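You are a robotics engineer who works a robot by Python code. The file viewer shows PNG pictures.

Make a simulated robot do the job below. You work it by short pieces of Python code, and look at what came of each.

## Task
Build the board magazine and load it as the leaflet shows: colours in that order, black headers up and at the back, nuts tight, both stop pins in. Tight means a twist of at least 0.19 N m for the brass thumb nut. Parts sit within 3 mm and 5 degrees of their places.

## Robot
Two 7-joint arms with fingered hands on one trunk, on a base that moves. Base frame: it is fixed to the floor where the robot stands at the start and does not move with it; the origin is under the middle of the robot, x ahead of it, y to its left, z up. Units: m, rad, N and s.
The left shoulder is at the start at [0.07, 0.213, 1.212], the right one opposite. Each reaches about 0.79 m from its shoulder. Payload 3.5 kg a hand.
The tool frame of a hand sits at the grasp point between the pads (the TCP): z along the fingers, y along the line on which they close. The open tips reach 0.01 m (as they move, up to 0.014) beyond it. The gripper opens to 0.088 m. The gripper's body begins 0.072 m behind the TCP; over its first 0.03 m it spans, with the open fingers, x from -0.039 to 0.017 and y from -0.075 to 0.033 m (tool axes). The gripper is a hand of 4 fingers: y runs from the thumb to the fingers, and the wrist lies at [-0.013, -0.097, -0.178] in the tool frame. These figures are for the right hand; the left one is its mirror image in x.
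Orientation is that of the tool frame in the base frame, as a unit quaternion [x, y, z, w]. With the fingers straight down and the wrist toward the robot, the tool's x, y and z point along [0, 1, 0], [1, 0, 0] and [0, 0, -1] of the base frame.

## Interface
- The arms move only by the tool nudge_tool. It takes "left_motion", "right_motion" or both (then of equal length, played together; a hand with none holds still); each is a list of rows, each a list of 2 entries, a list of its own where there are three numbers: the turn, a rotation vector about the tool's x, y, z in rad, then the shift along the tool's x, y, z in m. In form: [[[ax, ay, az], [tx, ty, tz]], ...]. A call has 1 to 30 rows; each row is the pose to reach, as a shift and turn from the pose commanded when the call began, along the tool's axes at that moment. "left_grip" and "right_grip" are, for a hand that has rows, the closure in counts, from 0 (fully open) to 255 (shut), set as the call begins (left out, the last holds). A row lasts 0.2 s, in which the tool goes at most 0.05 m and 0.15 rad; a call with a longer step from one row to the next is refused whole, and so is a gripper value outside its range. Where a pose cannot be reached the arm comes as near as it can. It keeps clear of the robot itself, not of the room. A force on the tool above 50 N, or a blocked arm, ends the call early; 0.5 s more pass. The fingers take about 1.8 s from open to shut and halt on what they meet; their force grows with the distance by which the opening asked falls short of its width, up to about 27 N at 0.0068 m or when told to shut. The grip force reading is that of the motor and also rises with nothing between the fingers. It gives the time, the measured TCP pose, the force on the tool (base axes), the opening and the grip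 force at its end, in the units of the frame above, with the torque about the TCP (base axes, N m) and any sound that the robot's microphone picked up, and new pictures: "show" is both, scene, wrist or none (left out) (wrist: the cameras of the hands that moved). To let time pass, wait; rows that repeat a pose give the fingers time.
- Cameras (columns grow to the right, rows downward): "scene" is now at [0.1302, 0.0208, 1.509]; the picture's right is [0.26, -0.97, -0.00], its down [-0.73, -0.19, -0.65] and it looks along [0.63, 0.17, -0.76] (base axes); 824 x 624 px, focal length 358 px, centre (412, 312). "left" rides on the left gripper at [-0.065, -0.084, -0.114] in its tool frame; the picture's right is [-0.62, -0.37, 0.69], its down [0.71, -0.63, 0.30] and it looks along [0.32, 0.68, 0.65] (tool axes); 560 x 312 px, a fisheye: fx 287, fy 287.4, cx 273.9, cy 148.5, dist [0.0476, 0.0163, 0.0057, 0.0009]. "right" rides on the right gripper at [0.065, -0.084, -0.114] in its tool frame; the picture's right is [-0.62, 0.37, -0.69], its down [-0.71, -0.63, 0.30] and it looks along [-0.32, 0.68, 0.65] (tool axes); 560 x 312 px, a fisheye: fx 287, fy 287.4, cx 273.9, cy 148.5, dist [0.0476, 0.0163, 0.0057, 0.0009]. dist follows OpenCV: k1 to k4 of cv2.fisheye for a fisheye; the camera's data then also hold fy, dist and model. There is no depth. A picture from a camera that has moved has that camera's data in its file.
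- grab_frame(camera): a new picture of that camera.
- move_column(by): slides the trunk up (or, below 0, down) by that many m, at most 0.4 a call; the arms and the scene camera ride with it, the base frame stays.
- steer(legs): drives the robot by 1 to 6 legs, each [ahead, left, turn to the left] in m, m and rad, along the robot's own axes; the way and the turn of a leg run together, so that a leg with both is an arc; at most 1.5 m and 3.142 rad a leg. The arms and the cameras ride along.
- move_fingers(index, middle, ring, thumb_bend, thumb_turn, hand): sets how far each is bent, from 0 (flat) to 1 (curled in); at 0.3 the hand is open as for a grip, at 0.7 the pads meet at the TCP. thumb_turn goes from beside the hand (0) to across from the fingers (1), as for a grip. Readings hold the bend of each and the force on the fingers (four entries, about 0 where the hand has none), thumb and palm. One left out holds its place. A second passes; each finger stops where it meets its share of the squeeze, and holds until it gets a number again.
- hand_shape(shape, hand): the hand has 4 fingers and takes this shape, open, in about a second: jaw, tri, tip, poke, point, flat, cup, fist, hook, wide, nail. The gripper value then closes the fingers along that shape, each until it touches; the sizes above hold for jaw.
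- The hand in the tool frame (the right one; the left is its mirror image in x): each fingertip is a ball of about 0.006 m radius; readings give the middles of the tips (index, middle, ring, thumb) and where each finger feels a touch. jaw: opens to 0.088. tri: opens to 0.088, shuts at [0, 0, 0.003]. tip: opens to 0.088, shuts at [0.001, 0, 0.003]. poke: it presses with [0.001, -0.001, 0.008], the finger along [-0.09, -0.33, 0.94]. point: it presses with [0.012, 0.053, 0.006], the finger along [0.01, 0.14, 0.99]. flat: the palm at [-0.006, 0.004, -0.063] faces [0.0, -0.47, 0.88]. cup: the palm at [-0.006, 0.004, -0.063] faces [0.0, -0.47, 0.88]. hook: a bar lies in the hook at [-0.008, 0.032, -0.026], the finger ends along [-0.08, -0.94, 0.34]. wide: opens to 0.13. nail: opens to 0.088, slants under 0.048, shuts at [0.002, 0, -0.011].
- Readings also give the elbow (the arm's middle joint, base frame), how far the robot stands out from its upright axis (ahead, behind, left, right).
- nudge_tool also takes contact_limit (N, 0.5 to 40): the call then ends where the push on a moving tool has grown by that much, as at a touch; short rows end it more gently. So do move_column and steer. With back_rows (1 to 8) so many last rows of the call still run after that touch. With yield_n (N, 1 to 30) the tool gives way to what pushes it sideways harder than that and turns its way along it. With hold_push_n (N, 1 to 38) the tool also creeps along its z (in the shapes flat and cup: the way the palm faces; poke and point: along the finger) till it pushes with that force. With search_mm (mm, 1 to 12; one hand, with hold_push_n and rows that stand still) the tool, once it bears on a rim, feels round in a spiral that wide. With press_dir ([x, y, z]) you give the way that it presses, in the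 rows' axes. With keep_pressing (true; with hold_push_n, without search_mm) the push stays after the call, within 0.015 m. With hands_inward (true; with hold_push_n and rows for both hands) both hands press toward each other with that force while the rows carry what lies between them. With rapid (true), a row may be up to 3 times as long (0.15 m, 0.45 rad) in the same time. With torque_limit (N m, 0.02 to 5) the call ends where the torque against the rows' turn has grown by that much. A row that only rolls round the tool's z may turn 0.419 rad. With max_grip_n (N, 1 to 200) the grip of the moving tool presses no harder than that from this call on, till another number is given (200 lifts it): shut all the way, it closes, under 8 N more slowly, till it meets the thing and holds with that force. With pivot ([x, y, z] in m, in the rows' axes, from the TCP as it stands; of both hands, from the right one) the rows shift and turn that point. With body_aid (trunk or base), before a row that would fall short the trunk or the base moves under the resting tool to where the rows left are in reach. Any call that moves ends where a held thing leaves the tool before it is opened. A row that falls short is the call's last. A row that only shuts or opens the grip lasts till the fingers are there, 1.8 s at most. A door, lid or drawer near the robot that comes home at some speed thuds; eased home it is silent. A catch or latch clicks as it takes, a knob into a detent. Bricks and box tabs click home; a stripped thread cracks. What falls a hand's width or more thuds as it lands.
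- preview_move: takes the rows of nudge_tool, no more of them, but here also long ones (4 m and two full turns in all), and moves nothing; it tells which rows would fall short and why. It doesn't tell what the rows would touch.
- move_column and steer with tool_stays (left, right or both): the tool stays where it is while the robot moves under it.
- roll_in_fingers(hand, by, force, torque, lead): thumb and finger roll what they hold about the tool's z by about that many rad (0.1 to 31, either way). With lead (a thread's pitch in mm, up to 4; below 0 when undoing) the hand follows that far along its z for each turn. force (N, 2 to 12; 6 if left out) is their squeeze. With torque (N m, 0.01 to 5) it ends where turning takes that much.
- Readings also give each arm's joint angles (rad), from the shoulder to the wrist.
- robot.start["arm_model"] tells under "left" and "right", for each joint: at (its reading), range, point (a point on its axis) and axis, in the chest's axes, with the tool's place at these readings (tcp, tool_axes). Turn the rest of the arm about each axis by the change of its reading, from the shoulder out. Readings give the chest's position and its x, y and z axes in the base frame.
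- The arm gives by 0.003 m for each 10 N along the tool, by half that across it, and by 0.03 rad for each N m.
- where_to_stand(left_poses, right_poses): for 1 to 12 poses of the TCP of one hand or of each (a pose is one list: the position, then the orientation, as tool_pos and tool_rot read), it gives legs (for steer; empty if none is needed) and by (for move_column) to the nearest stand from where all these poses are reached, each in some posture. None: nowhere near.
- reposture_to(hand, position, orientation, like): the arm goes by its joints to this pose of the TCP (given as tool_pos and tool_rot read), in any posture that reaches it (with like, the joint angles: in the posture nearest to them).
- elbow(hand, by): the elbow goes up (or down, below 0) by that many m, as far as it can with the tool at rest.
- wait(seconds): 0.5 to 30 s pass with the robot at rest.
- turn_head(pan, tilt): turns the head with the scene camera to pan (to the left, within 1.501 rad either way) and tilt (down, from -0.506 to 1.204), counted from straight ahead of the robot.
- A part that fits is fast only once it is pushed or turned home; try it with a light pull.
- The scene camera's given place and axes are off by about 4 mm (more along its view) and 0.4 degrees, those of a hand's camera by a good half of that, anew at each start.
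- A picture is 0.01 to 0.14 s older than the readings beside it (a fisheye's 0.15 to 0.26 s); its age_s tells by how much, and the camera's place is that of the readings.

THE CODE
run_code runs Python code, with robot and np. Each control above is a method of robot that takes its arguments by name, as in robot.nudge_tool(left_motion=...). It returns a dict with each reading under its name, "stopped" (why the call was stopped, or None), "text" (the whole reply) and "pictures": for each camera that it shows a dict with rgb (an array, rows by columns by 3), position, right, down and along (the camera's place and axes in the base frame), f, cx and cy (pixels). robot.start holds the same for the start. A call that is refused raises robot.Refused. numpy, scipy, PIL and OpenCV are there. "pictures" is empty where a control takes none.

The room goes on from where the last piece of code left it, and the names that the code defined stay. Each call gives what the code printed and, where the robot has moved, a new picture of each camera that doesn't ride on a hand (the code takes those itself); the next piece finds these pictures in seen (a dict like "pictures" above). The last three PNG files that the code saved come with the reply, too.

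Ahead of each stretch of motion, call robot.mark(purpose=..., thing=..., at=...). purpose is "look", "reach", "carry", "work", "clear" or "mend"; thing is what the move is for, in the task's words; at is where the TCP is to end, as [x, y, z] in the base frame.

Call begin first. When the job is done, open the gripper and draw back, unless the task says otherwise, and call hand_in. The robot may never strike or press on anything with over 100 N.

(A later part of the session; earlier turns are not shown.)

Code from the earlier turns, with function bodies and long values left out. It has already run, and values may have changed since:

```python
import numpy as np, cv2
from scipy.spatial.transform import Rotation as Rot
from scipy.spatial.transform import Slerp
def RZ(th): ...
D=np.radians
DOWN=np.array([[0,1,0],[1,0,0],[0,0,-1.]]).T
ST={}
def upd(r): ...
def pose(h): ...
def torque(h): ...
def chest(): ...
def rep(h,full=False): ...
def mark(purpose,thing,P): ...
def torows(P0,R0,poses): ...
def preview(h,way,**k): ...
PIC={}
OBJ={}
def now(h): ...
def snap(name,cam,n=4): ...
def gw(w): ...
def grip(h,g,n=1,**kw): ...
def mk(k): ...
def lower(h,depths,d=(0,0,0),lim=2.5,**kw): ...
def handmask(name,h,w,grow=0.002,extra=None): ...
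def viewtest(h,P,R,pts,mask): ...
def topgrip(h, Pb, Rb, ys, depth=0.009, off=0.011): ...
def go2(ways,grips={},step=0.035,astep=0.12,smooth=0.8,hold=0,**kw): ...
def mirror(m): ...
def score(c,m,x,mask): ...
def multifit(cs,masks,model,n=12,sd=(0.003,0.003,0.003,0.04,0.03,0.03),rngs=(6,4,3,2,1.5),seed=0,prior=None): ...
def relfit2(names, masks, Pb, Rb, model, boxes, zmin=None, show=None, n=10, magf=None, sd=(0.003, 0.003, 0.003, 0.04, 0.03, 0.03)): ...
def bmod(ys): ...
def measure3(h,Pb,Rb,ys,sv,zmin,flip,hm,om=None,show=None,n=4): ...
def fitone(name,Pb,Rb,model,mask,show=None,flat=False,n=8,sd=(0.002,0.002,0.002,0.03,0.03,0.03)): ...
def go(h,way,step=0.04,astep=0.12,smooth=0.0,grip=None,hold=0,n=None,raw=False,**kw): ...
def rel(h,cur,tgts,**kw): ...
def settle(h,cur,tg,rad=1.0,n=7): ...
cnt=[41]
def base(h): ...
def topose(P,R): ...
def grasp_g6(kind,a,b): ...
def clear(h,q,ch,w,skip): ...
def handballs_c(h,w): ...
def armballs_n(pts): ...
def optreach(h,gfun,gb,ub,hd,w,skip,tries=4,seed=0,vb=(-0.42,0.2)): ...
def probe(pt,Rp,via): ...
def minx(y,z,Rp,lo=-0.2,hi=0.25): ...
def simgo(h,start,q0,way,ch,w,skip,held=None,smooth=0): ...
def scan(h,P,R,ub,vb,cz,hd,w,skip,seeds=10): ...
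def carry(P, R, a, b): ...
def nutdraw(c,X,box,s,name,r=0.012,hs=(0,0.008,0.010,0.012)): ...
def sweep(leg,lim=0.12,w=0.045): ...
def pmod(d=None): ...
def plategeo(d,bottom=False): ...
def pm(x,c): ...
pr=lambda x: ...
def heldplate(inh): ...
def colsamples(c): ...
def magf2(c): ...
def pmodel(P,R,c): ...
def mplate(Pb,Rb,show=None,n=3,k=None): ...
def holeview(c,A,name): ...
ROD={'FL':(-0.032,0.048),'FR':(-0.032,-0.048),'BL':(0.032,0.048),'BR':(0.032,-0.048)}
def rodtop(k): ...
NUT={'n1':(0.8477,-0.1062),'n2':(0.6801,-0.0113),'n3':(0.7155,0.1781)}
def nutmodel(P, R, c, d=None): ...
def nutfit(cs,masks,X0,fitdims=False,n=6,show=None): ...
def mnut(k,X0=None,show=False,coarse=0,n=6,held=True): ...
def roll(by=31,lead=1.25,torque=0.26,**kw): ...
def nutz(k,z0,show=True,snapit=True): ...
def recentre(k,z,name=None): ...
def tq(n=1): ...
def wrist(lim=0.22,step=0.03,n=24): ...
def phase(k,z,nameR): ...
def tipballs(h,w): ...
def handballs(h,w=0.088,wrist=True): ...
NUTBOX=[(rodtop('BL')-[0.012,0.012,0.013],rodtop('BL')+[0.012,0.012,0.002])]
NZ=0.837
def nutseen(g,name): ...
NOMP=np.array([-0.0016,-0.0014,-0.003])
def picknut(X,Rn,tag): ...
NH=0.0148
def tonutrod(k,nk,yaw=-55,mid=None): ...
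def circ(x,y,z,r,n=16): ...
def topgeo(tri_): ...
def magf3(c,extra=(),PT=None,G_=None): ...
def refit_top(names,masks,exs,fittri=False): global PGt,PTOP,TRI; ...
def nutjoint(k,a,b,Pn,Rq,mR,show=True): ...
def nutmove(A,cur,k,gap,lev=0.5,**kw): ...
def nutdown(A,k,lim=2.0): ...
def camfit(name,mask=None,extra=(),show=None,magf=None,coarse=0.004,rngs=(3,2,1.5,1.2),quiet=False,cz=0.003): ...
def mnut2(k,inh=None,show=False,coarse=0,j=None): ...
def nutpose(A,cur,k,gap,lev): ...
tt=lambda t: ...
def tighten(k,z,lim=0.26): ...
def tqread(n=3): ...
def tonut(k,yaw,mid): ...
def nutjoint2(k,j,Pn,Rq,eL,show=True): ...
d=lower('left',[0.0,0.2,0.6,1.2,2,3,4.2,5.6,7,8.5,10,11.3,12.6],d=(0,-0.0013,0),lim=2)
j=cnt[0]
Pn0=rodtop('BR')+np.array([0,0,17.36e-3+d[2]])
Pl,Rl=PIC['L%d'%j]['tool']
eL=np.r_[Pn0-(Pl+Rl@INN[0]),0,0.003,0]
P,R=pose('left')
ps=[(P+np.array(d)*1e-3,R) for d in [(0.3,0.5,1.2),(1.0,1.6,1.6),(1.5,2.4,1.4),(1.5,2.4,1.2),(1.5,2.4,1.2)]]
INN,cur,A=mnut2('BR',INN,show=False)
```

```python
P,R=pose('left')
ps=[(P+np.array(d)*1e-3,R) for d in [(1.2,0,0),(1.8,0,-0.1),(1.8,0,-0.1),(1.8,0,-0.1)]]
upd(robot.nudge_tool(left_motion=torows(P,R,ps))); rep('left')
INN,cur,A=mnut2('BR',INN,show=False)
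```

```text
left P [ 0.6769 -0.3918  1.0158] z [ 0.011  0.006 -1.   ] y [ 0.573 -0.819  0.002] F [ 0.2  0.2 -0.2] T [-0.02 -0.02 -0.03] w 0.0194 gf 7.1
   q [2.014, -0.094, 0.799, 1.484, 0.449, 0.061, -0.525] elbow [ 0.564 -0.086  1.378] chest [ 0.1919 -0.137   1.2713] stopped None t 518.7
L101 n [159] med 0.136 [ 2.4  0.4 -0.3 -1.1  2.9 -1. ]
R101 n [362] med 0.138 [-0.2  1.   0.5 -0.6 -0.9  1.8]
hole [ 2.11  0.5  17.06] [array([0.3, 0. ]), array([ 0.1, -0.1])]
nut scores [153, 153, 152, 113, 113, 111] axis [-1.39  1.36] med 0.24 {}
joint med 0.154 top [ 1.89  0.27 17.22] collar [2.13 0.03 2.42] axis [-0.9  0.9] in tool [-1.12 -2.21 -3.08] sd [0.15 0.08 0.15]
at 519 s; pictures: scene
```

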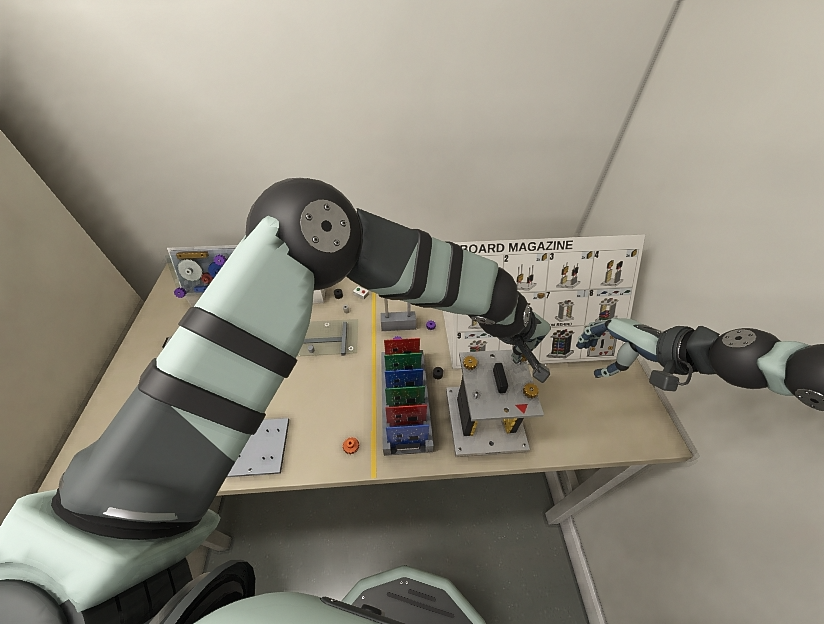

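```python
P,R=pose('left')
ps=[(P+np.array(d)*1e-3,R) for d in [(-0.6,0,-0.2),(-1.1,0,-0.4),(-1.1,0,-0.4),(-1.1,0,-0.4)]]
upd(robot.nudge_tool(left_motion=torows(P,R,ps))); rep('left')
INN,cur,A=mnut2('BR',INN,show=False)
```

```text
left P [ 0.6766 -0.3924  1.0147] z [ 0.013  0.006 -1.   ] y [ 0.573 -0.819  0.003] F [ 1.4  0.8 -0.9] T [ 0.    0.01 -0.01] w 0.0194 gf 7.4
   q [2.012, -0.094, 0.799, 1.491, 0.449, 0.068, -0.522] elbow [ 0.564 -0.086  1.378] chest [ 0.1918 -0.137   1.2713] stopped None t 519.7
L102 n [168] med 0.147 [ 2.7  0.7 -0.5 -0.4  2.3  0.8]
R102 n [359] med 0.132 [-0.1  1.   0.5 -0.8 -0.8  1.8]
hole [ 0.41  0.88 15.38] [array([0.1, 0. ]), array([ 0., -0.])]
nut scores [154, 154, 153, 117, 117, 116] axis [-1.02  1.38] med 0.22 {}
joint med 0.159 top [ 0.19  0.69 15.49] collar [0.4  0.38 0.69] axis [-0.8  1.2] in tool [-1.1  -2.17 -3.06] sd [0.14 0.07 0.14]
at 520 s; pictures: scene
```

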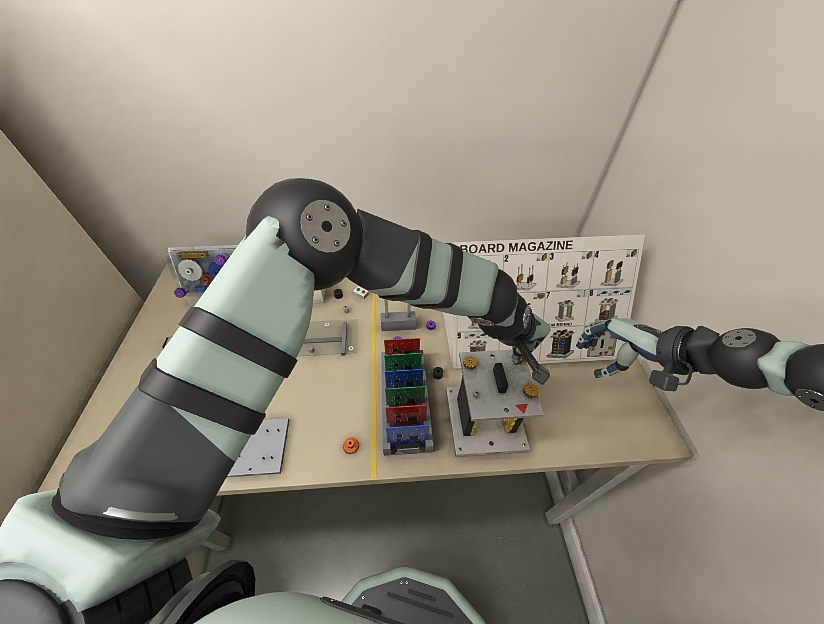

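```python
mark('carry','brass nut',rodtop('BR')+[0,0,0.003])
d=lower('left',[0.5,1.2,2,3,4.2,5.6,7,8.5,10,11.3],lim=2)
print(ST['left_finger forces'],ST.get('left_touch'))
INN2,cur,A2=mnut2('BR',INN,show=True)
```

```text
left P [ 0.6756 -0.3925  1.0042] z [ 0.013  0.006 -1.   ] y [ 0.573 -0.819  0.003] F [ 0.5  0.3 -1.6] T [ 0.   -0.02 -0.02] w 0.0207 gf 6.8
   q [1.991, -0.103, 0.789, 1.48, 0.438, 0.082, -0.527] elbow [ 0.565 -0.093  1.372] chest [ 0.1921 -0.1372  1.2712] stopped stopped in row 10 (left hand): the force on the tool changed by as much as was asked; the commanded pose now lies on the row's line, as far along as the tool got t 522.3
moved [ 1.2029 -0.5282 -9.7803]
[6.6, 0.0, 0.0, 0.0, 6.4, 0.0] [[0.0004, 0.0122, 0.0037], None, None, [0.001, -0.0117, 0.0024]]
L103 n [155] med 0.134 [ 1.5  0.8 -0.3 -1.1  4.   0.4]
R103 n [360] med 0.138 [-0.1  1.1  0.6 -0.9 -0.9  2.1]
hole [0.42 0.09 5.54] [array([ 0.1, -0. ]), array([ 0., -0.])]
nut scores [150, 150, 149, 115, 115, 115] axis [-0.17  1.45] med 0.19 {}
joint med 0.147 top [ 0.08 -0.1   5.73] collar [ 0.13 -0.44 -9.07] axis [-0.2  1.3] in tool [-1.19 -1.96 -3.09] sd [0.13 0.06 0.13]
at 522 s; pictures: scene, a.png, b.png
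```

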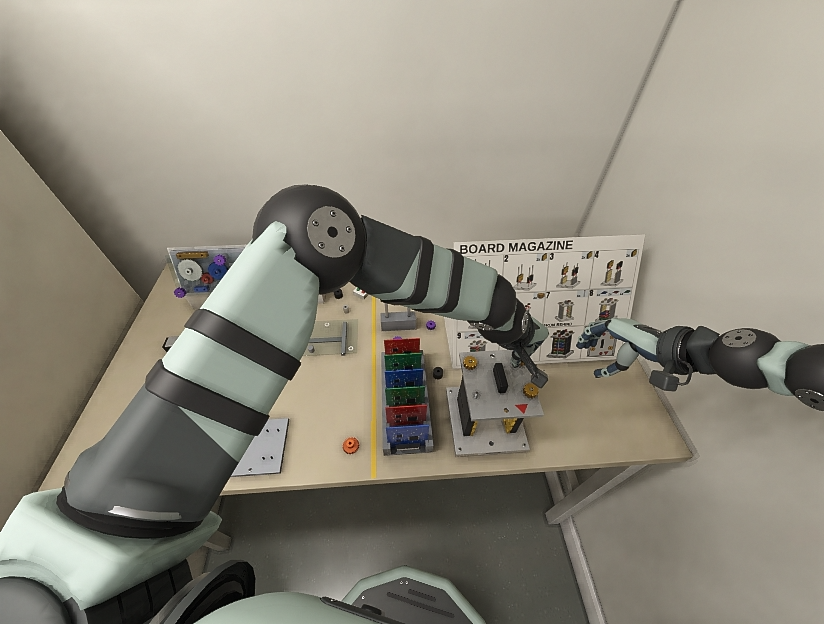

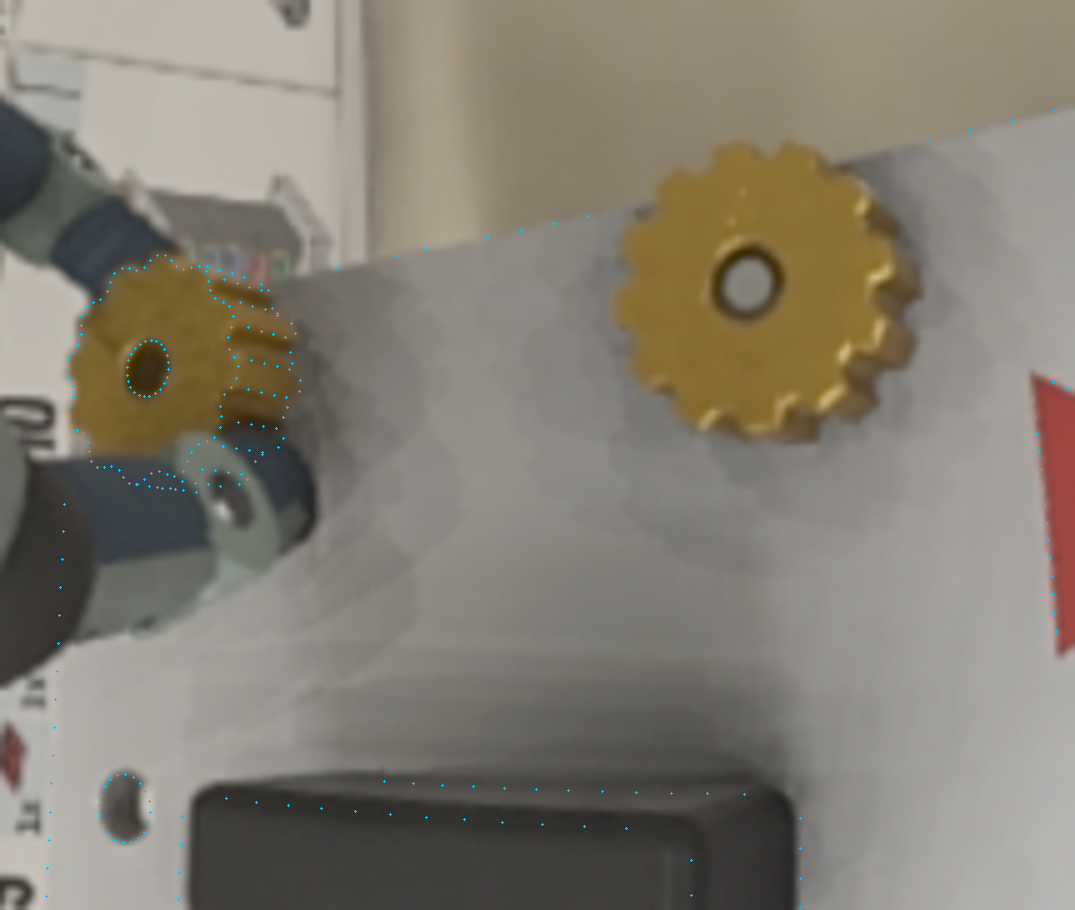

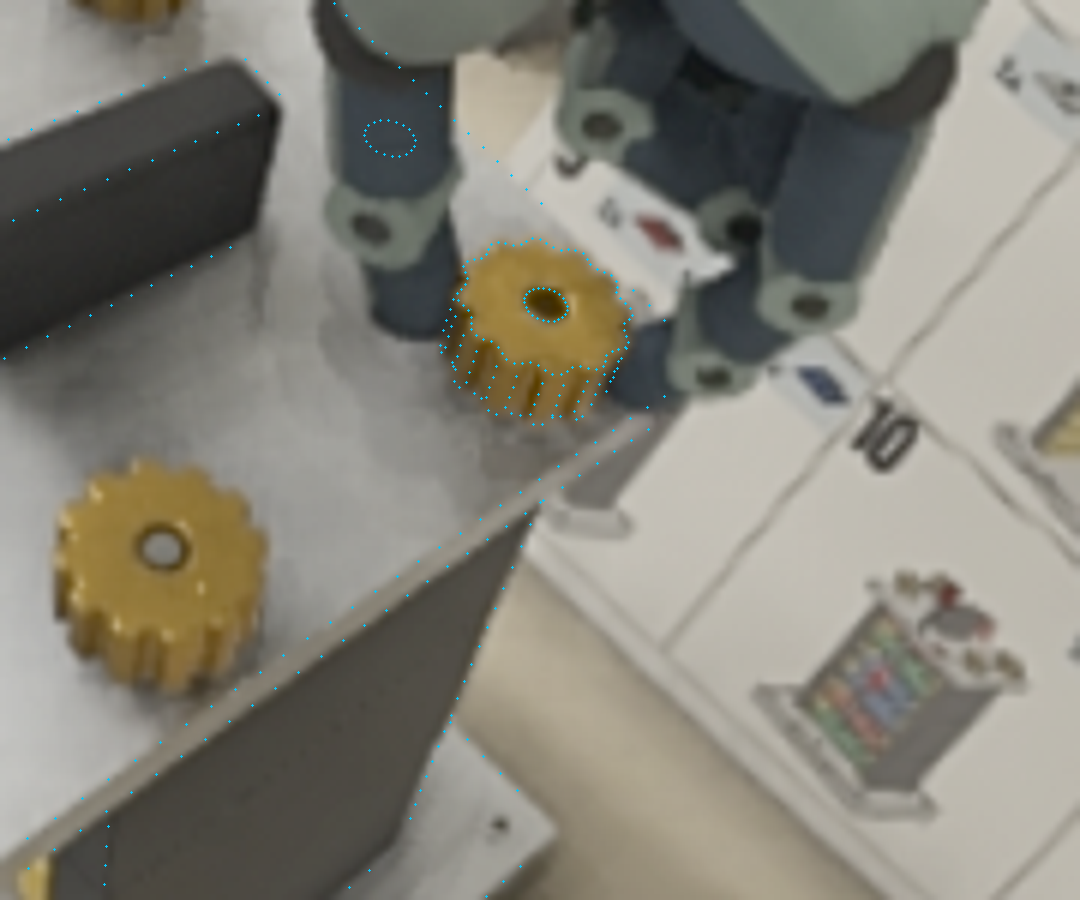

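```python
mark('work','brass nut',rodtop('BR')+[0,0,-0.001])
r,d=roll(by=25,lead=1.0,torque=0.26)
z=nutz('BR',0.002)
```

```text
[] ['fingers rolled: 19.495', 'strokes: 30'] stopped None dt 59.3
left P [ 0.6747 -0.3925  1.003 ] z [ 0.013  0.006 -1.   ] y [ 0.575 -0.818  0.003] F [ 0.4 -0.4  0.4] T [-0.01 -0.01  0.02] w 0.0266 gf 0.1
   q [1.984, -0.105, 0.785, 1.477, 0.436, 0.086, -0.527] elbow [ 0.564 -0.091  1.37 ] chest [ 0.1913 -0.1369  1.2713] stopped None t 581.6
moved [-1.031   0.9498 -2.803 ] turn [-0.1 -0.   0. ]
nut BR top over rod end mm 1.55 xy [-0.03 -0.2 ] rib phase 27.9 [130, 129, 129, 129, 129, 129]
at 582 s; pictures: scene, a.png
```

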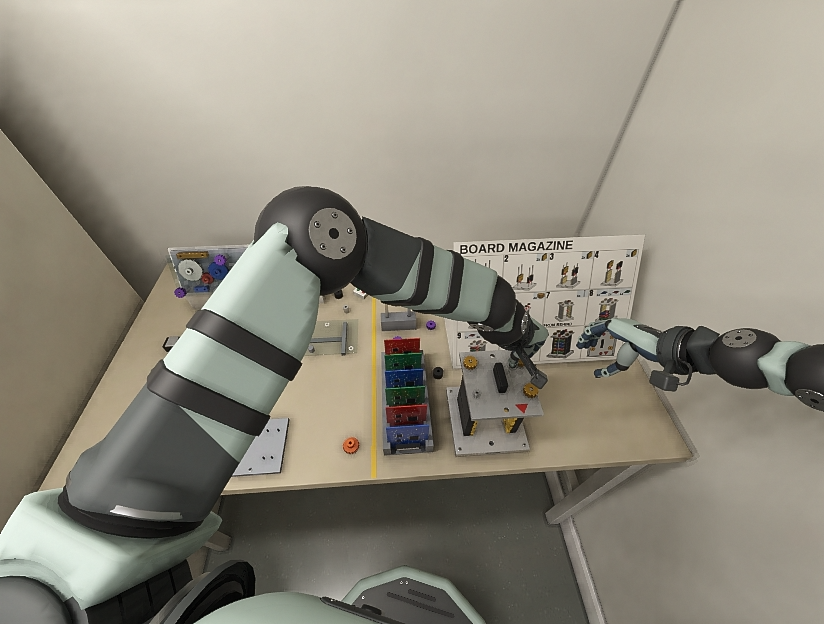

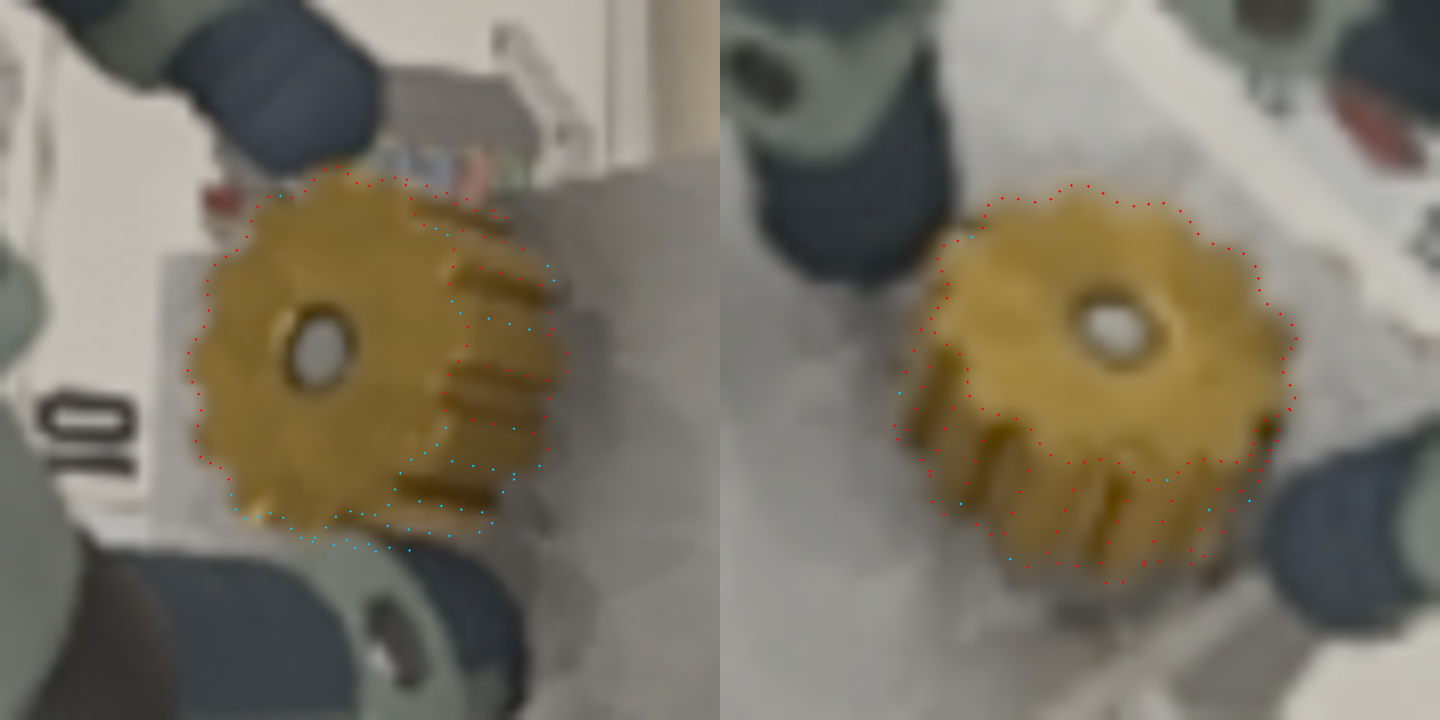

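```python
tighten('BR',0.0015)
print(torque('left'))
```

```text
nut in tool [-1.32 -1.87 -0.99] axis [ 0.013  0.004 -1.   ]
[ 0.5809 -0.1691  2.608 ]
left P [ 0.6749 -0.3914  0.9991] z [ 0.013  0.006 -1.   ] y [ 0.575 -0.818  0.003] F [ 0.3 -0.2 -0.1] T [-0.05 -0.02  0.  ] w 0.0165 gf 26.9
   q [1.979, -0.103, 0.782, 1.478, 0.431, 0.091, -0.529] elbow [ 0.566 -0.091  1.368] chest [ 0.1921 -0.1372  1.2713] stopped None t 583.6
[26.7, 0.0, 0.0, 0.0, 26.0, 0.1] [[0.0004, 0.0123, 0.003], None, None, [0.0005, -0.012, 0.0023]]
Ra phase 28.0 z 1.33 66
left P [ 0.6753 -0.3909  0.999 ] z [ 0.016  0.001 -1.   ] y [-0.005 -1.    -0.001] F [-0.2  0.5  0.4] T [-0.02 -0.02  0.26] w 0.0158 gf 27.3
   q [1.932, -0.054, 0.653, 1.311, 0.045, -0.319, -1.084] elbow [ 0.578 -0.076  1.354] chest [ 0.192  -0.1368  1.2713] stopped stopped in row 17 (left hand): the torque grew by the amount asked; the commanded pose is now the measured one t 590.7
[28.3, 0.1, 0.0, 0.0, 28.1, 0.0] [[-0.0001, 0.0135, 0.0028], None, None, [-0.0001, -0.0113, 0.0019]] [[-0.0001, 0.0152, 0.0027], [-0.0014, -0.0144, 0.0021]]
['stopped in row 17 (left hand): the torque grew by the amount asked; the commanded pose is now the measured one']
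turned [-0.005  0.002  0.617] dt 7.1
Rb phase 1.5 z 1.24 65
[-0.0197 -0.0247  0.26  ]
at 591 s; pictures: scene, b.png
```

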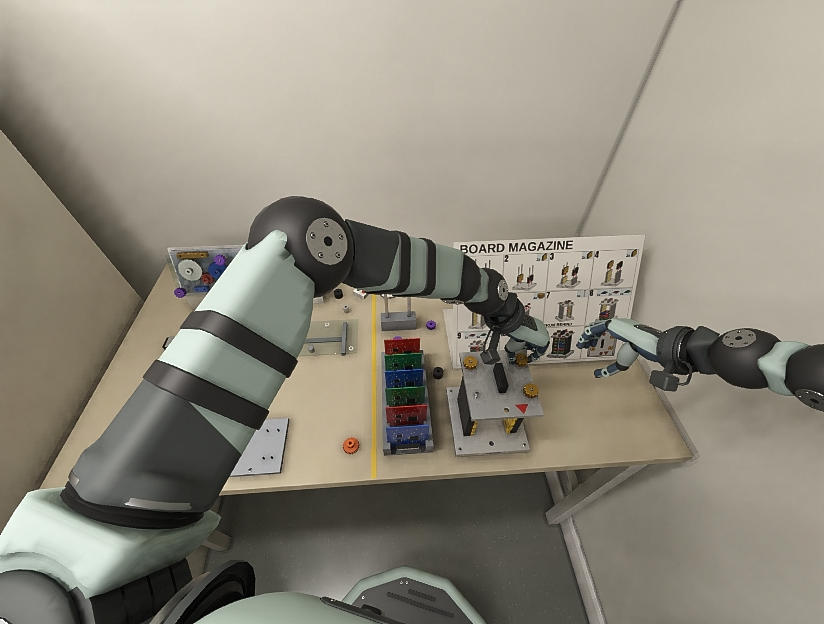

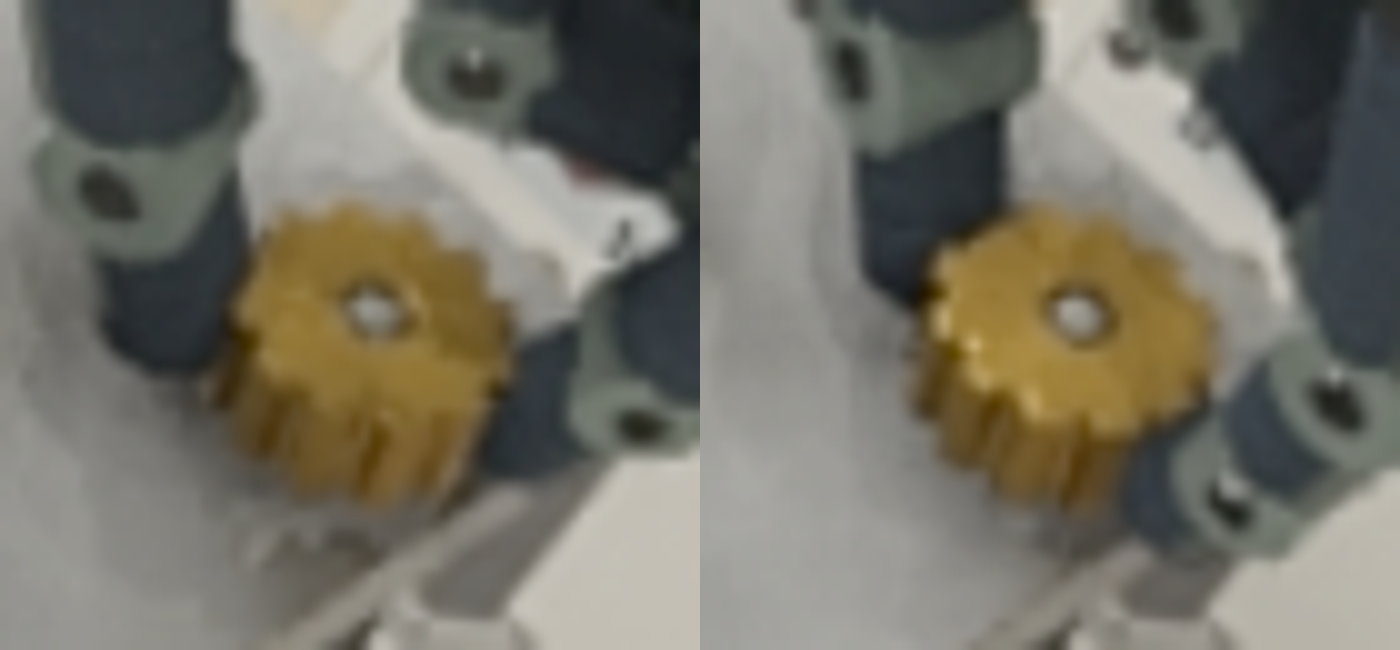

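```python
tq=tqread(2)
T=rodtop('BR'); NUTBOX.append((T+[-0.012,-0.012,-0.0135],T+[0.012,0.012,0.0015])); print(OBJ['nutFR'],NUTBOX)
print(OBJ.keys())
```

```text
torque [0.26 0.29 0.24] mean 0.263
('rod', array([ 0.6105, -0.3928]), 0.989, 1.004, 0.0125) [(array([ 0.6625, -0.3088,  0.9892]), array([ 0.6865, -0.2848,  1.0042])), (array([ 0.5985, -0.4048,  0.9892]), array([ 0.6225, -0.3808,  1.0042])), (array([ 0.6625, -0.4048,  0.9887]), array([ 0.6865, -0.3808,  1.0037]))]
dict_keys(['table', 'wallR', 'wallB', 'wallL', 'base', 'rodFL', 'rodFR', 'rodBL', 'rodBR', 'leaflet', 'rack', 'board0', 'board1', 'board2', 'board3', 'board4', 'board5', 'pinblock', 'pinL', 'pinR', 'colL', 'colR', 'glass', 'gearplate', 'case', 'n3', 'leaffoot', 'bar', 'blue', 'tplate', 'thandle', 'pg1', 'pg2', 'spacer', 'orange', 'nutBL', 'nutFR'])
at 592 s; pictures: scene
```

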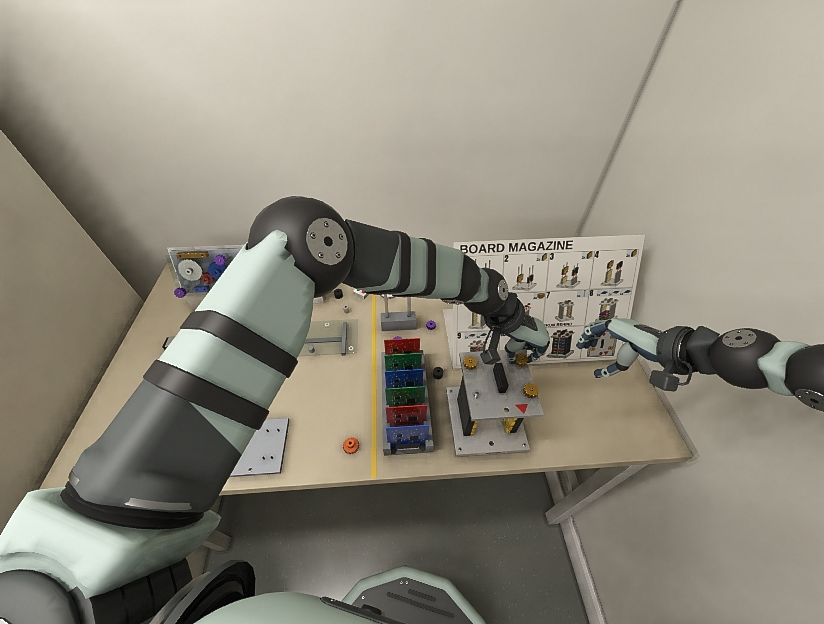

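```python
OBJ['nutBR']=('rod',rodtop('BR')[:2],0.989,1.004,0.0125)
print({k:OBJ[k] for k in ['glass','gearplate','case','n3','bar','blue','pinL','board5']})
def simnut(k,yaw,mid):
    Rn=RZ(D(yaw))@DOWN; g=np.r_[NUT[k],NZ]; P,R=pose('left'); T2=g-Rn@NOMP; Rm=Slerp([0,1],Rot.from_matrix([R,Rn]))
    way=[(P+[0,0.0,0.04],R)]+[(np.array(m),Rm((i+1)/(len(mid)+0.5)).as_matrix()) for i,m in enumerate(mid)]+[(T2+[0,0,0.11],Rn),(T2+[0,0,0.04],Rn)]
    q2,me,mm,res,pts=simgo('left',(P,R),ST['left_joint angles'],way+[(T2,Rn)],chest(),0.04,['table',k,'tplate','colL','colR','nutBR']+['rod'+a for a in ROD],smooth=0.7)
    print(k,yaw,q2.round(2),me,mm,{k:v for k,v in res.items() if v[0]<0.025}); t=preview('left',way+[(T2,Rn)]); print(t[:200])
for yaw in(-60,-70,-80):
    simnut('n3',yaw,[(0.69,-0.3,1.06),(0.715,-0.1,1.02),(0.72,0.08,0.97)])
```

```text
{'glass': ('box', array([0.868, 0.043, 0.832]), array([0.042, 0.105, 0.012]), array([[1., 0., 0.],
       [0., 1., 0.],
       [0., 0., 1.]])), 'gearplate': ('box', array([0.605, 0.23 , 0.835]), array([0.055, 0.17 , 0.022]), array([[1., 0., 0.],
       [0., 1., 0.],
       [0., 0., 1.]])), 'case': ('box', array([0.99, 0.2 , 0.88]), array([0.06, 0.18, 0.08]), array([[1., 0., 0.],
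       [0., 1., 0.],
       [0., 0., 1.]])), 'n3': ('rod', array([0.7166, 0.1795]), 0.821, 0.834, 0.0125), 'bar': ('box', array([ 1.109, -0.393,  0.826]), array([0.033, 0.007, 0.004]), array([[ 0.9063, -0.4226,  0.    ],
       [ 0.4226,  0.9063,  0.    ],
       [ 0.    ,  0.    ,  1.    ]])), 'blue': ('box', array([ 0.996, -0.325,  0.827]), array([0.008, 0.018, 0.005]), array([[1., 0., 0.],
       [0., 1., 0.],
       [0., 0., 1.]])), 'pinL': ('rod', array([ 0.915, -0.142]), 0.86, 1.005, 0.007), 'board5': ('box', array([ 0.791 , -0.1725,  0.88  ]), array([0.002, 0.04 , 0.05 ]), array([[1., 0., 0.],
       [0., 1., 0.],
       [0., 0., 1.]]))}
n3 -60 [ 1.7   1.18  0.23  1.34 -0.3  -0.46 -1.75] 0.0002 0.35 {'thandle': (0.013, 0.03, [-0.0, -0.03, 0.0])}
every row is in reach
left fingertips at the last pose, as now bent (base frame): [[0.628, 0.405, 0.83], [0.619, 0.422, 0.883], [0.628, 0.434, 0.888], [0.605, 0.425, 0.831]]
n3 -70 [ 1.64  1.14  0.25  1.25 -0.33 -0.61 -1.82] 0.0002 0.35 {'thandle': (0.013, 0.03, [-0.0, -0.03, 0.0])}
every row is in reach
left fingertips at the last pose, as now bent (base frame): [[0.626, 0.403, 0.83], [0.621, 0.421, 0.883], [0.631, 0.431, 0.888], [0.607, 0.426, 0.831]]
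n3 -80 [ 1.58  1.09  0.28  1.15 -0.36 -0.75 -1.91] 0.0002 0.35 {'thandle': (0.013, 0.03, [-0.0, -0.03, 0.0])}
every row is in reach
left fingertips at the last pose, as now bent (base frame): [[0.624, 0.401, 0.83], [0.622, 0.42, 0.883], [0.634, 0.428, 0.888], [0.609, 0.427, 0.831]]
at 592 s; pictures: scene
```

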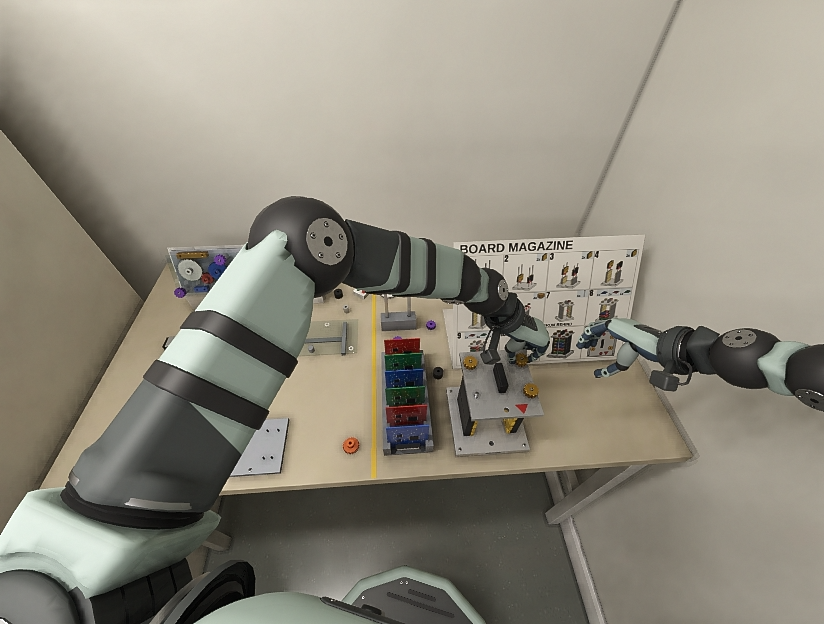

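```python
mark('clear','brass nut',pose('left')[0]+[0,0,0.04]); grip('left',gw(0.038)); rep('left')
o=OBJ.pop('nutBR')
g,Rn=tonut('n3',-65,[(0.69,-0.3,1.06),(0.715,-0.1,1.02),(0.72,0.08,0.97)]); OBJ['nutBR']=o
X=nutseen(g,'Ln3a')
```

```text
left P [ 0.6762 -0.392   0.9995] z [ 0.016  0.001 -1.   ] y [-0.015 -1.    -0.001] F [-0.7  0.5  0.3] T [-0.02  0.01  0.  ] w 0.0382 gf 0.1
   q [1.93, -0.056, 0.651, 1.306, 0.042, -0.326, -1.089] elbow [ 0.578 -0.076  1.355] chest [ 0.1919 -0.1369  1.2713] stopped None t 593.2
n3 -65 [ 1.67  1.16  0.24  1.29 -0.32 -0.54 -1.78] 0.0002 0.35 {'thandle': (0.015, 0.03, [-0.0, -0.03, 0.0])}
left P [0.7155 0.1779 0.8714] z [ 0.004 -0.002 -1.   ] y [ 0.424 -0.906  0.003] F [-0.3 -0.4  0.3] T [ 0.03 -0.01  0.  ] w 0.0397 gf 0.0
   q [2.021, 1.199, 0.003, 1.445, -0.213, -0.529, -1.834] elbow [0.513 0.268 1.293] chest [ 0.1898 -0.1351  1.27  ] stopped None t 598.6
nut [0.7143 0.1779 0.837 ] in tool [ 0.2  -1.25 35.04]
at 599 s; pictures: scene, a.png
```

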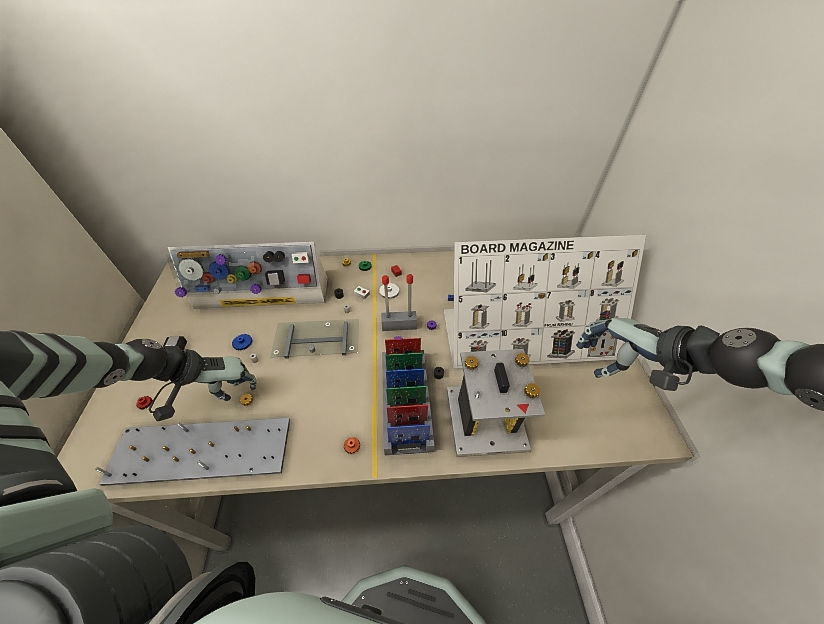

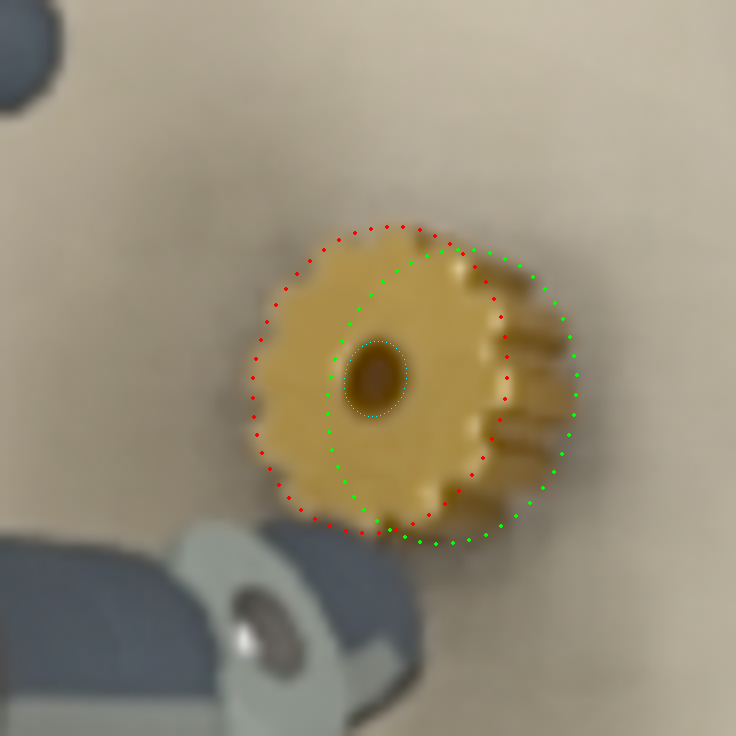

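```python
X=picknut(X,Rn,'Ln3b')
def simrod(k,nk,yaw,mid=None):
    o=OBJ.pop(nk,None); Rn=RZ(D(yaw))@DOWN; P,R=pose('left'); T=rodtop(k); Th=T+[0,0,NH+0.0065]-Rn@NOMP
    m=mid or [np.r_[P[:2]*0.85+T[:2]*0.15,1.0],np.r_[P[:2]*0.35+T[:2]*0.65,1.055]]
    way=[(P+[0,0,0.015],R),(P+[0,0,0.09],R)]+[(a,R if i==0 else Rn) for i,a in enumerate(m)]+[(np.r_[Th[:2],1.05],Rn),(Th,Rn)]
    q2,me,mm,res,pts=simgo('left',(P,R),ST['left_joint angles'],way,chest(),0.025,['table','rod'+k],smooth=0.6,held=np.array([[0,0,0.004,0.0135]]))
    print(k,yaw,q2.round(2),me,mm,{k:v for k,v in res.items() if v[0]<0.02}); print(preview('left',way)[:100])
for yaw in(-45,-55,-65): simrod('FL','n3',yaw,[(0.72,0.10,0.96),(0.70,-0.15,1.03)])
```

```text
left P [0.7143 0.1797 0.8358] z [-0.002 -0.002 -1.   ] y [ 0.424 -0.906  0.001] F [ 0.3 -0.5 -0.5] T [ 0.02 -0.01 -0.01] w 0.0397 gf 0.0
   q [1.719, 1.161, 0.187, 1.325, -0.325, -0.522, -1.782] elbow [0.526 0.258 1.261] chest [ 0.19   -0.1349  1.27  ] stopped None t 600.6
nut [0.7136 0.1779 0.837 ] in tool [-1.42 -3.36 -0.82]
corr [ 0.184  -1.9581  2.1848]
left P [0.7146 0.1803 0.8347] z [-0.002 -0.002 -1.   ] y [ 0.424 -0.906  0.001] F [ 0.2 -0.7 -0.5] T [ 0.02 -0.01  0.03] w 0.0186 gf 7.4
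   q [1.705, 1.161, 0.194, 1.312, -0.333, -0.527, -1.78] elbow [0.524 0.261 1.261] chest [ 0.19  -0.135  1.27 ] stopped None t 602.5
[7.1, 0.0, 0.1, 0.0, 7.1, 0.0] [[-0.0002, 0.0118, 0.0032], None, None, [-0.0016, -0.013, 0.0012]]
nut [0.7134 0.1819 0.837 ] in tool [-2.05 -3.9  -3.56]
FL -45 [ 2.23  0.    0.75  2.02  0.5   0.34 -0.15] 0.0001 0.4 {'tplate': (0.014, 1.0, [0.0, 0.0, 0.0])}
every row is in reach
left fingertips at the last pose, as now bent (base frame): [[0.691, -0.073, 1
FL -55 [ 2.21  0.07  0.71  2.01  0.37  0.3  -0.41] 0.0001 0.43 {'tplate': (0.014, 1.0, [0.0, 0.0, 0.0]), 'thandle': (0.018, 1.0, [-0.0, 0.03, -0.01])}
every row is in reach
left fingertips at the last pose, as now bent (base frame): [[0.69, -0.075, 1.
FL -65 [ 2.19  0.13  0.68  1.99  0.25  0.22 -0.65] 0.0001 0.47 {'tplate': (0.014, 1.0, [0.0, 0.0, 0.0]), 'thandle': (0.016, 1.0, [-0.0, 0.03, -0.01])}
every row is in reach
left fingertips at the last pose, as now bent (base frame): [[0.688, -0.078, 1
at 602 s; pictures: scene, a.png
```

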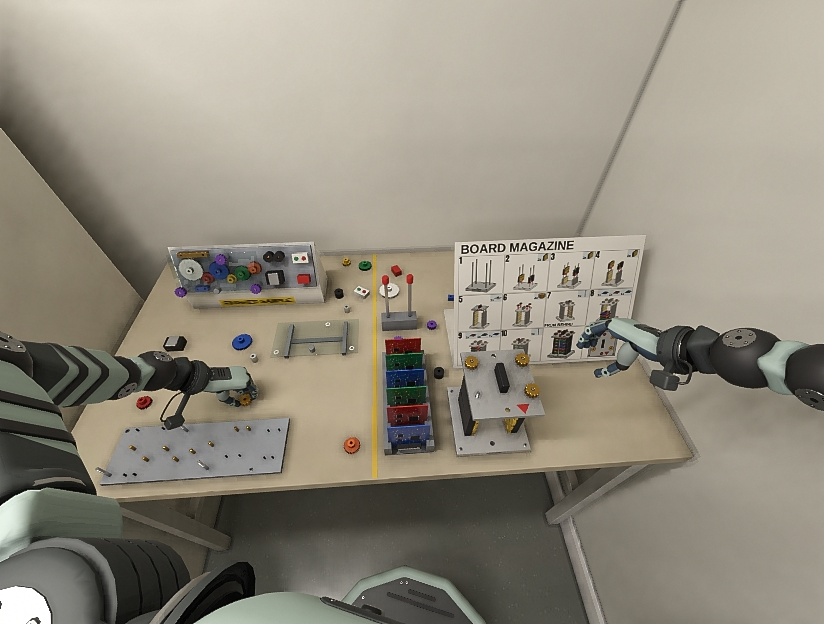

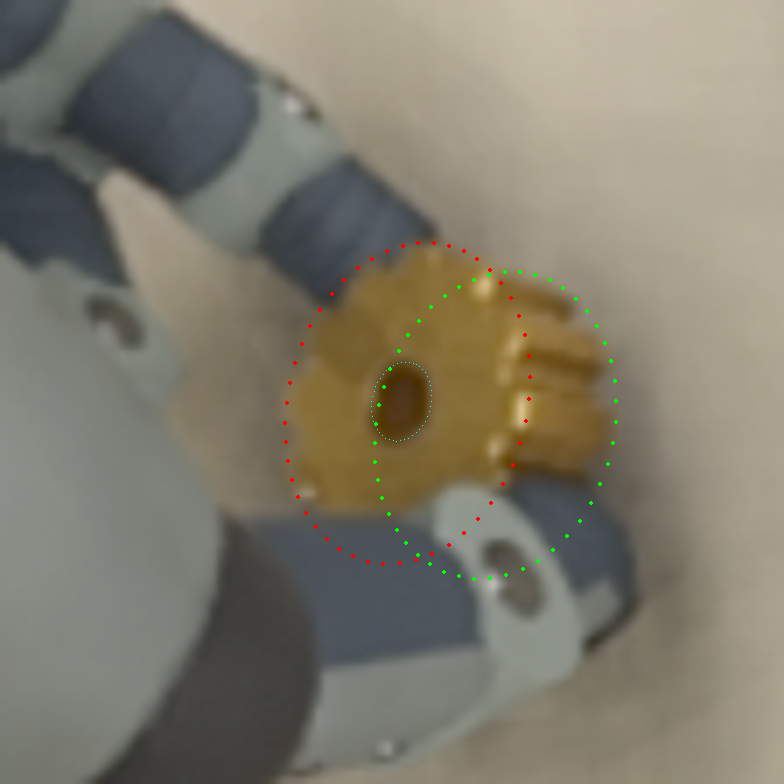

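```python
tonutrod('FL','n3',-52,[np.array((0.72,0.10,0.96)),np.array((0.70,-0.15,1.03))])
INN,cur,A=mnut2('FL',show=True)
```

```text
FL [ 2.22  0.05  0.72  2.02  0.41  0.32 -0.33] 0.0001 0.42 {'tplate': (0.014, 1.0, [0.0, 0.0, 0.0]), 'thandle': (0.018, 1.0, [-0.0, 0.03, -0.01])}
left P [ 0.6135 -0.2944  1.0203] z [-0.     0.002 -1.   ] y [ 0.615 -0.789 -0.002] F [-0.4 -0.2 -0.8] T [ 0.01 -0.   -0.01] w 0.018 gf 7.1
   q [2.218, 0.061, 0.717, 2.035, 0.407, 0.332, -0.335] elbow [ 0.555 -0.036  1.431] chest [ 0.19   -0.1369  1.2714] stopped None t 608.3
[7.1, 0.0, 0.1, 0.0, 7.2, 0.0]
L105 n [290] med 0.177 [ 0.8 -0.2  1.1  0.6  0.3 -1.4]
R105 n [372] med 0.14 [-0.3  0.6  0.5 -0.4 -1.7  1.2]
hole [ 3.79  1.98 19.47] [array([ 0.2, -0. ]), array([ 0.1, -0.1])]
nut scores [165, 165, 165, 120, 120, 114] axis [ 1.56 -0.45] med 0.19 {}
joint med 0.162 top [ 3.61  1.75 19.61] collar [3.16 1.87 4.81] axis [ 1.7 -0.5] in tool [-0.17 -2.14 -1.01] sd [0.08 0.08 0.09]
at 608 s; pictures: scene, a.png, b.png
```

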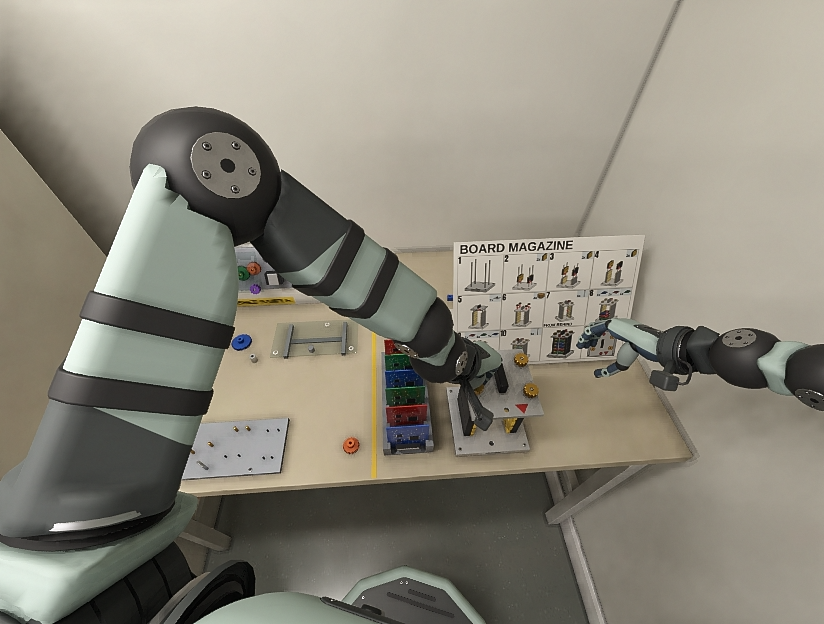

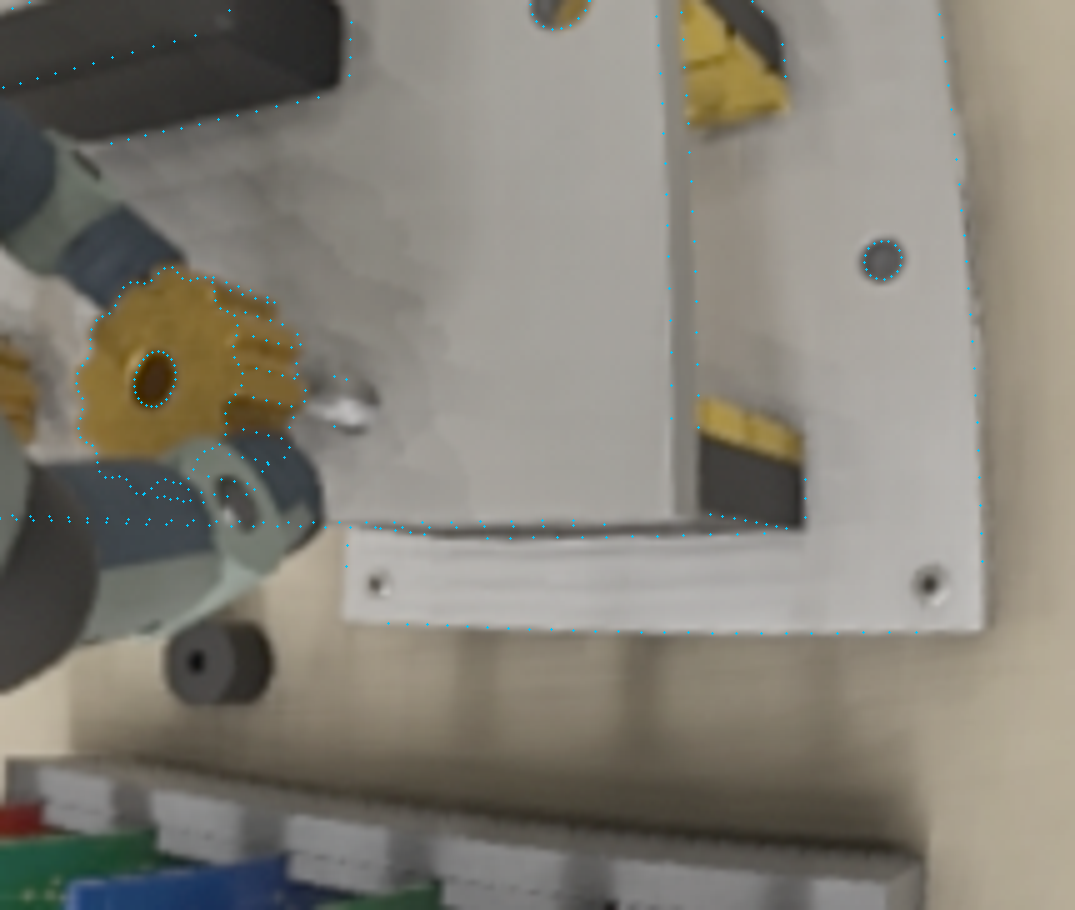

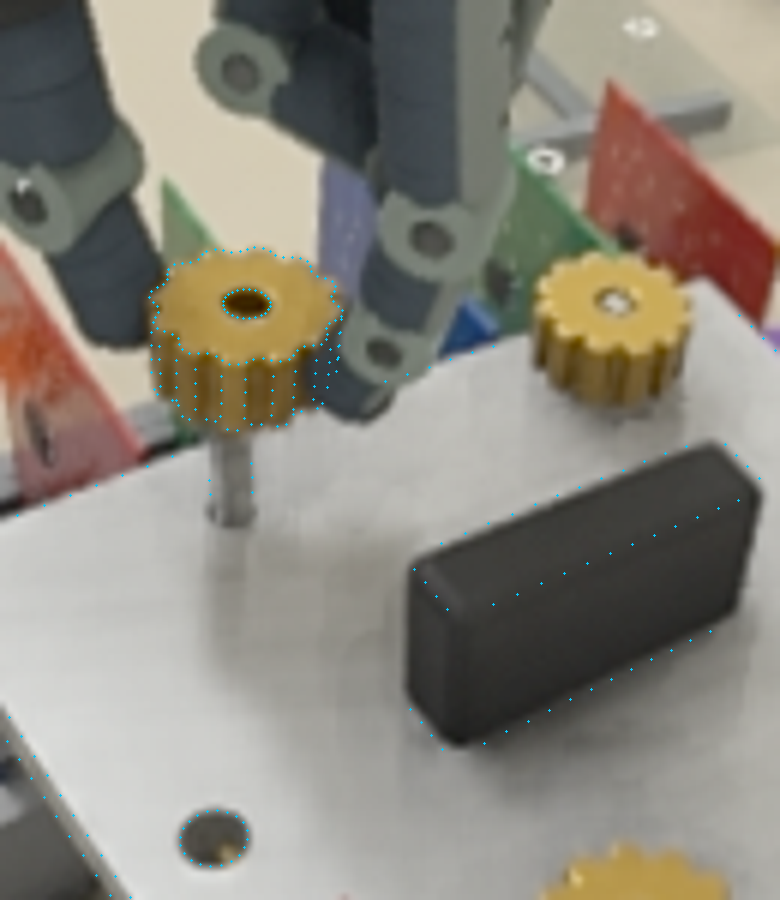

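```python
def step(h,d,n=2,hold=2,**kw):
    P,R=pose(h); d=np.array(d)*1e-3; ps=[(P+d*(i+1)/n,R) for i in range(n)]; ps+=[ps[-1]]*hold
    r=upd(robot.nudge_tool(**{h+'_motion':torows(P,R,ps)},**kw)); rep(h); return r
step('left',(-3.0,-1.8,-2.0))
INN,cur,A=mnut2('FL',INN)
```

```text
left P [ 0.6108 -0.2972  1.0185] z [-0.     0.002 -1.   ] y [ 0.615 -0.789 -0.002] F [0.3 0.1 0. ] T [-0.01 -0.01 -0.01] w 0.018 gf 6.9
   q [2.217, 0.049, 0.724, 2.039, 0.414, 0.337, -0.321] elbow [ 0.554 -0.039  1.432] chest [ 0.19   -0.1372  1.2713] stopped None t 609.1
L106 n [281] med 0.156 [ 0.6 -1.4 -0.7  2.7  0.7 -2. ]
R106 n [372] med 0.141 [-0.6  1.   0.7 -0.7 -1.9  1.3]
hole [ 0.39  0.18 17.8 ] [array([-0.1,  0. ]), array([-0. ,  0.1])]
nut scores [160, 160, 160, 119, 119, 106] axis [ 1.65 -0.1 ] med 0.2 {}
joint med 0.155 top [ 0.21  0.07 17.97] collar [-0.18  0.1   3.18] axis [ 1.5 -0.1] in tool [-0.16 -2.18 -1.14] sd [0.08 0.08 0.09]
at 609 s; pictures: scene
```

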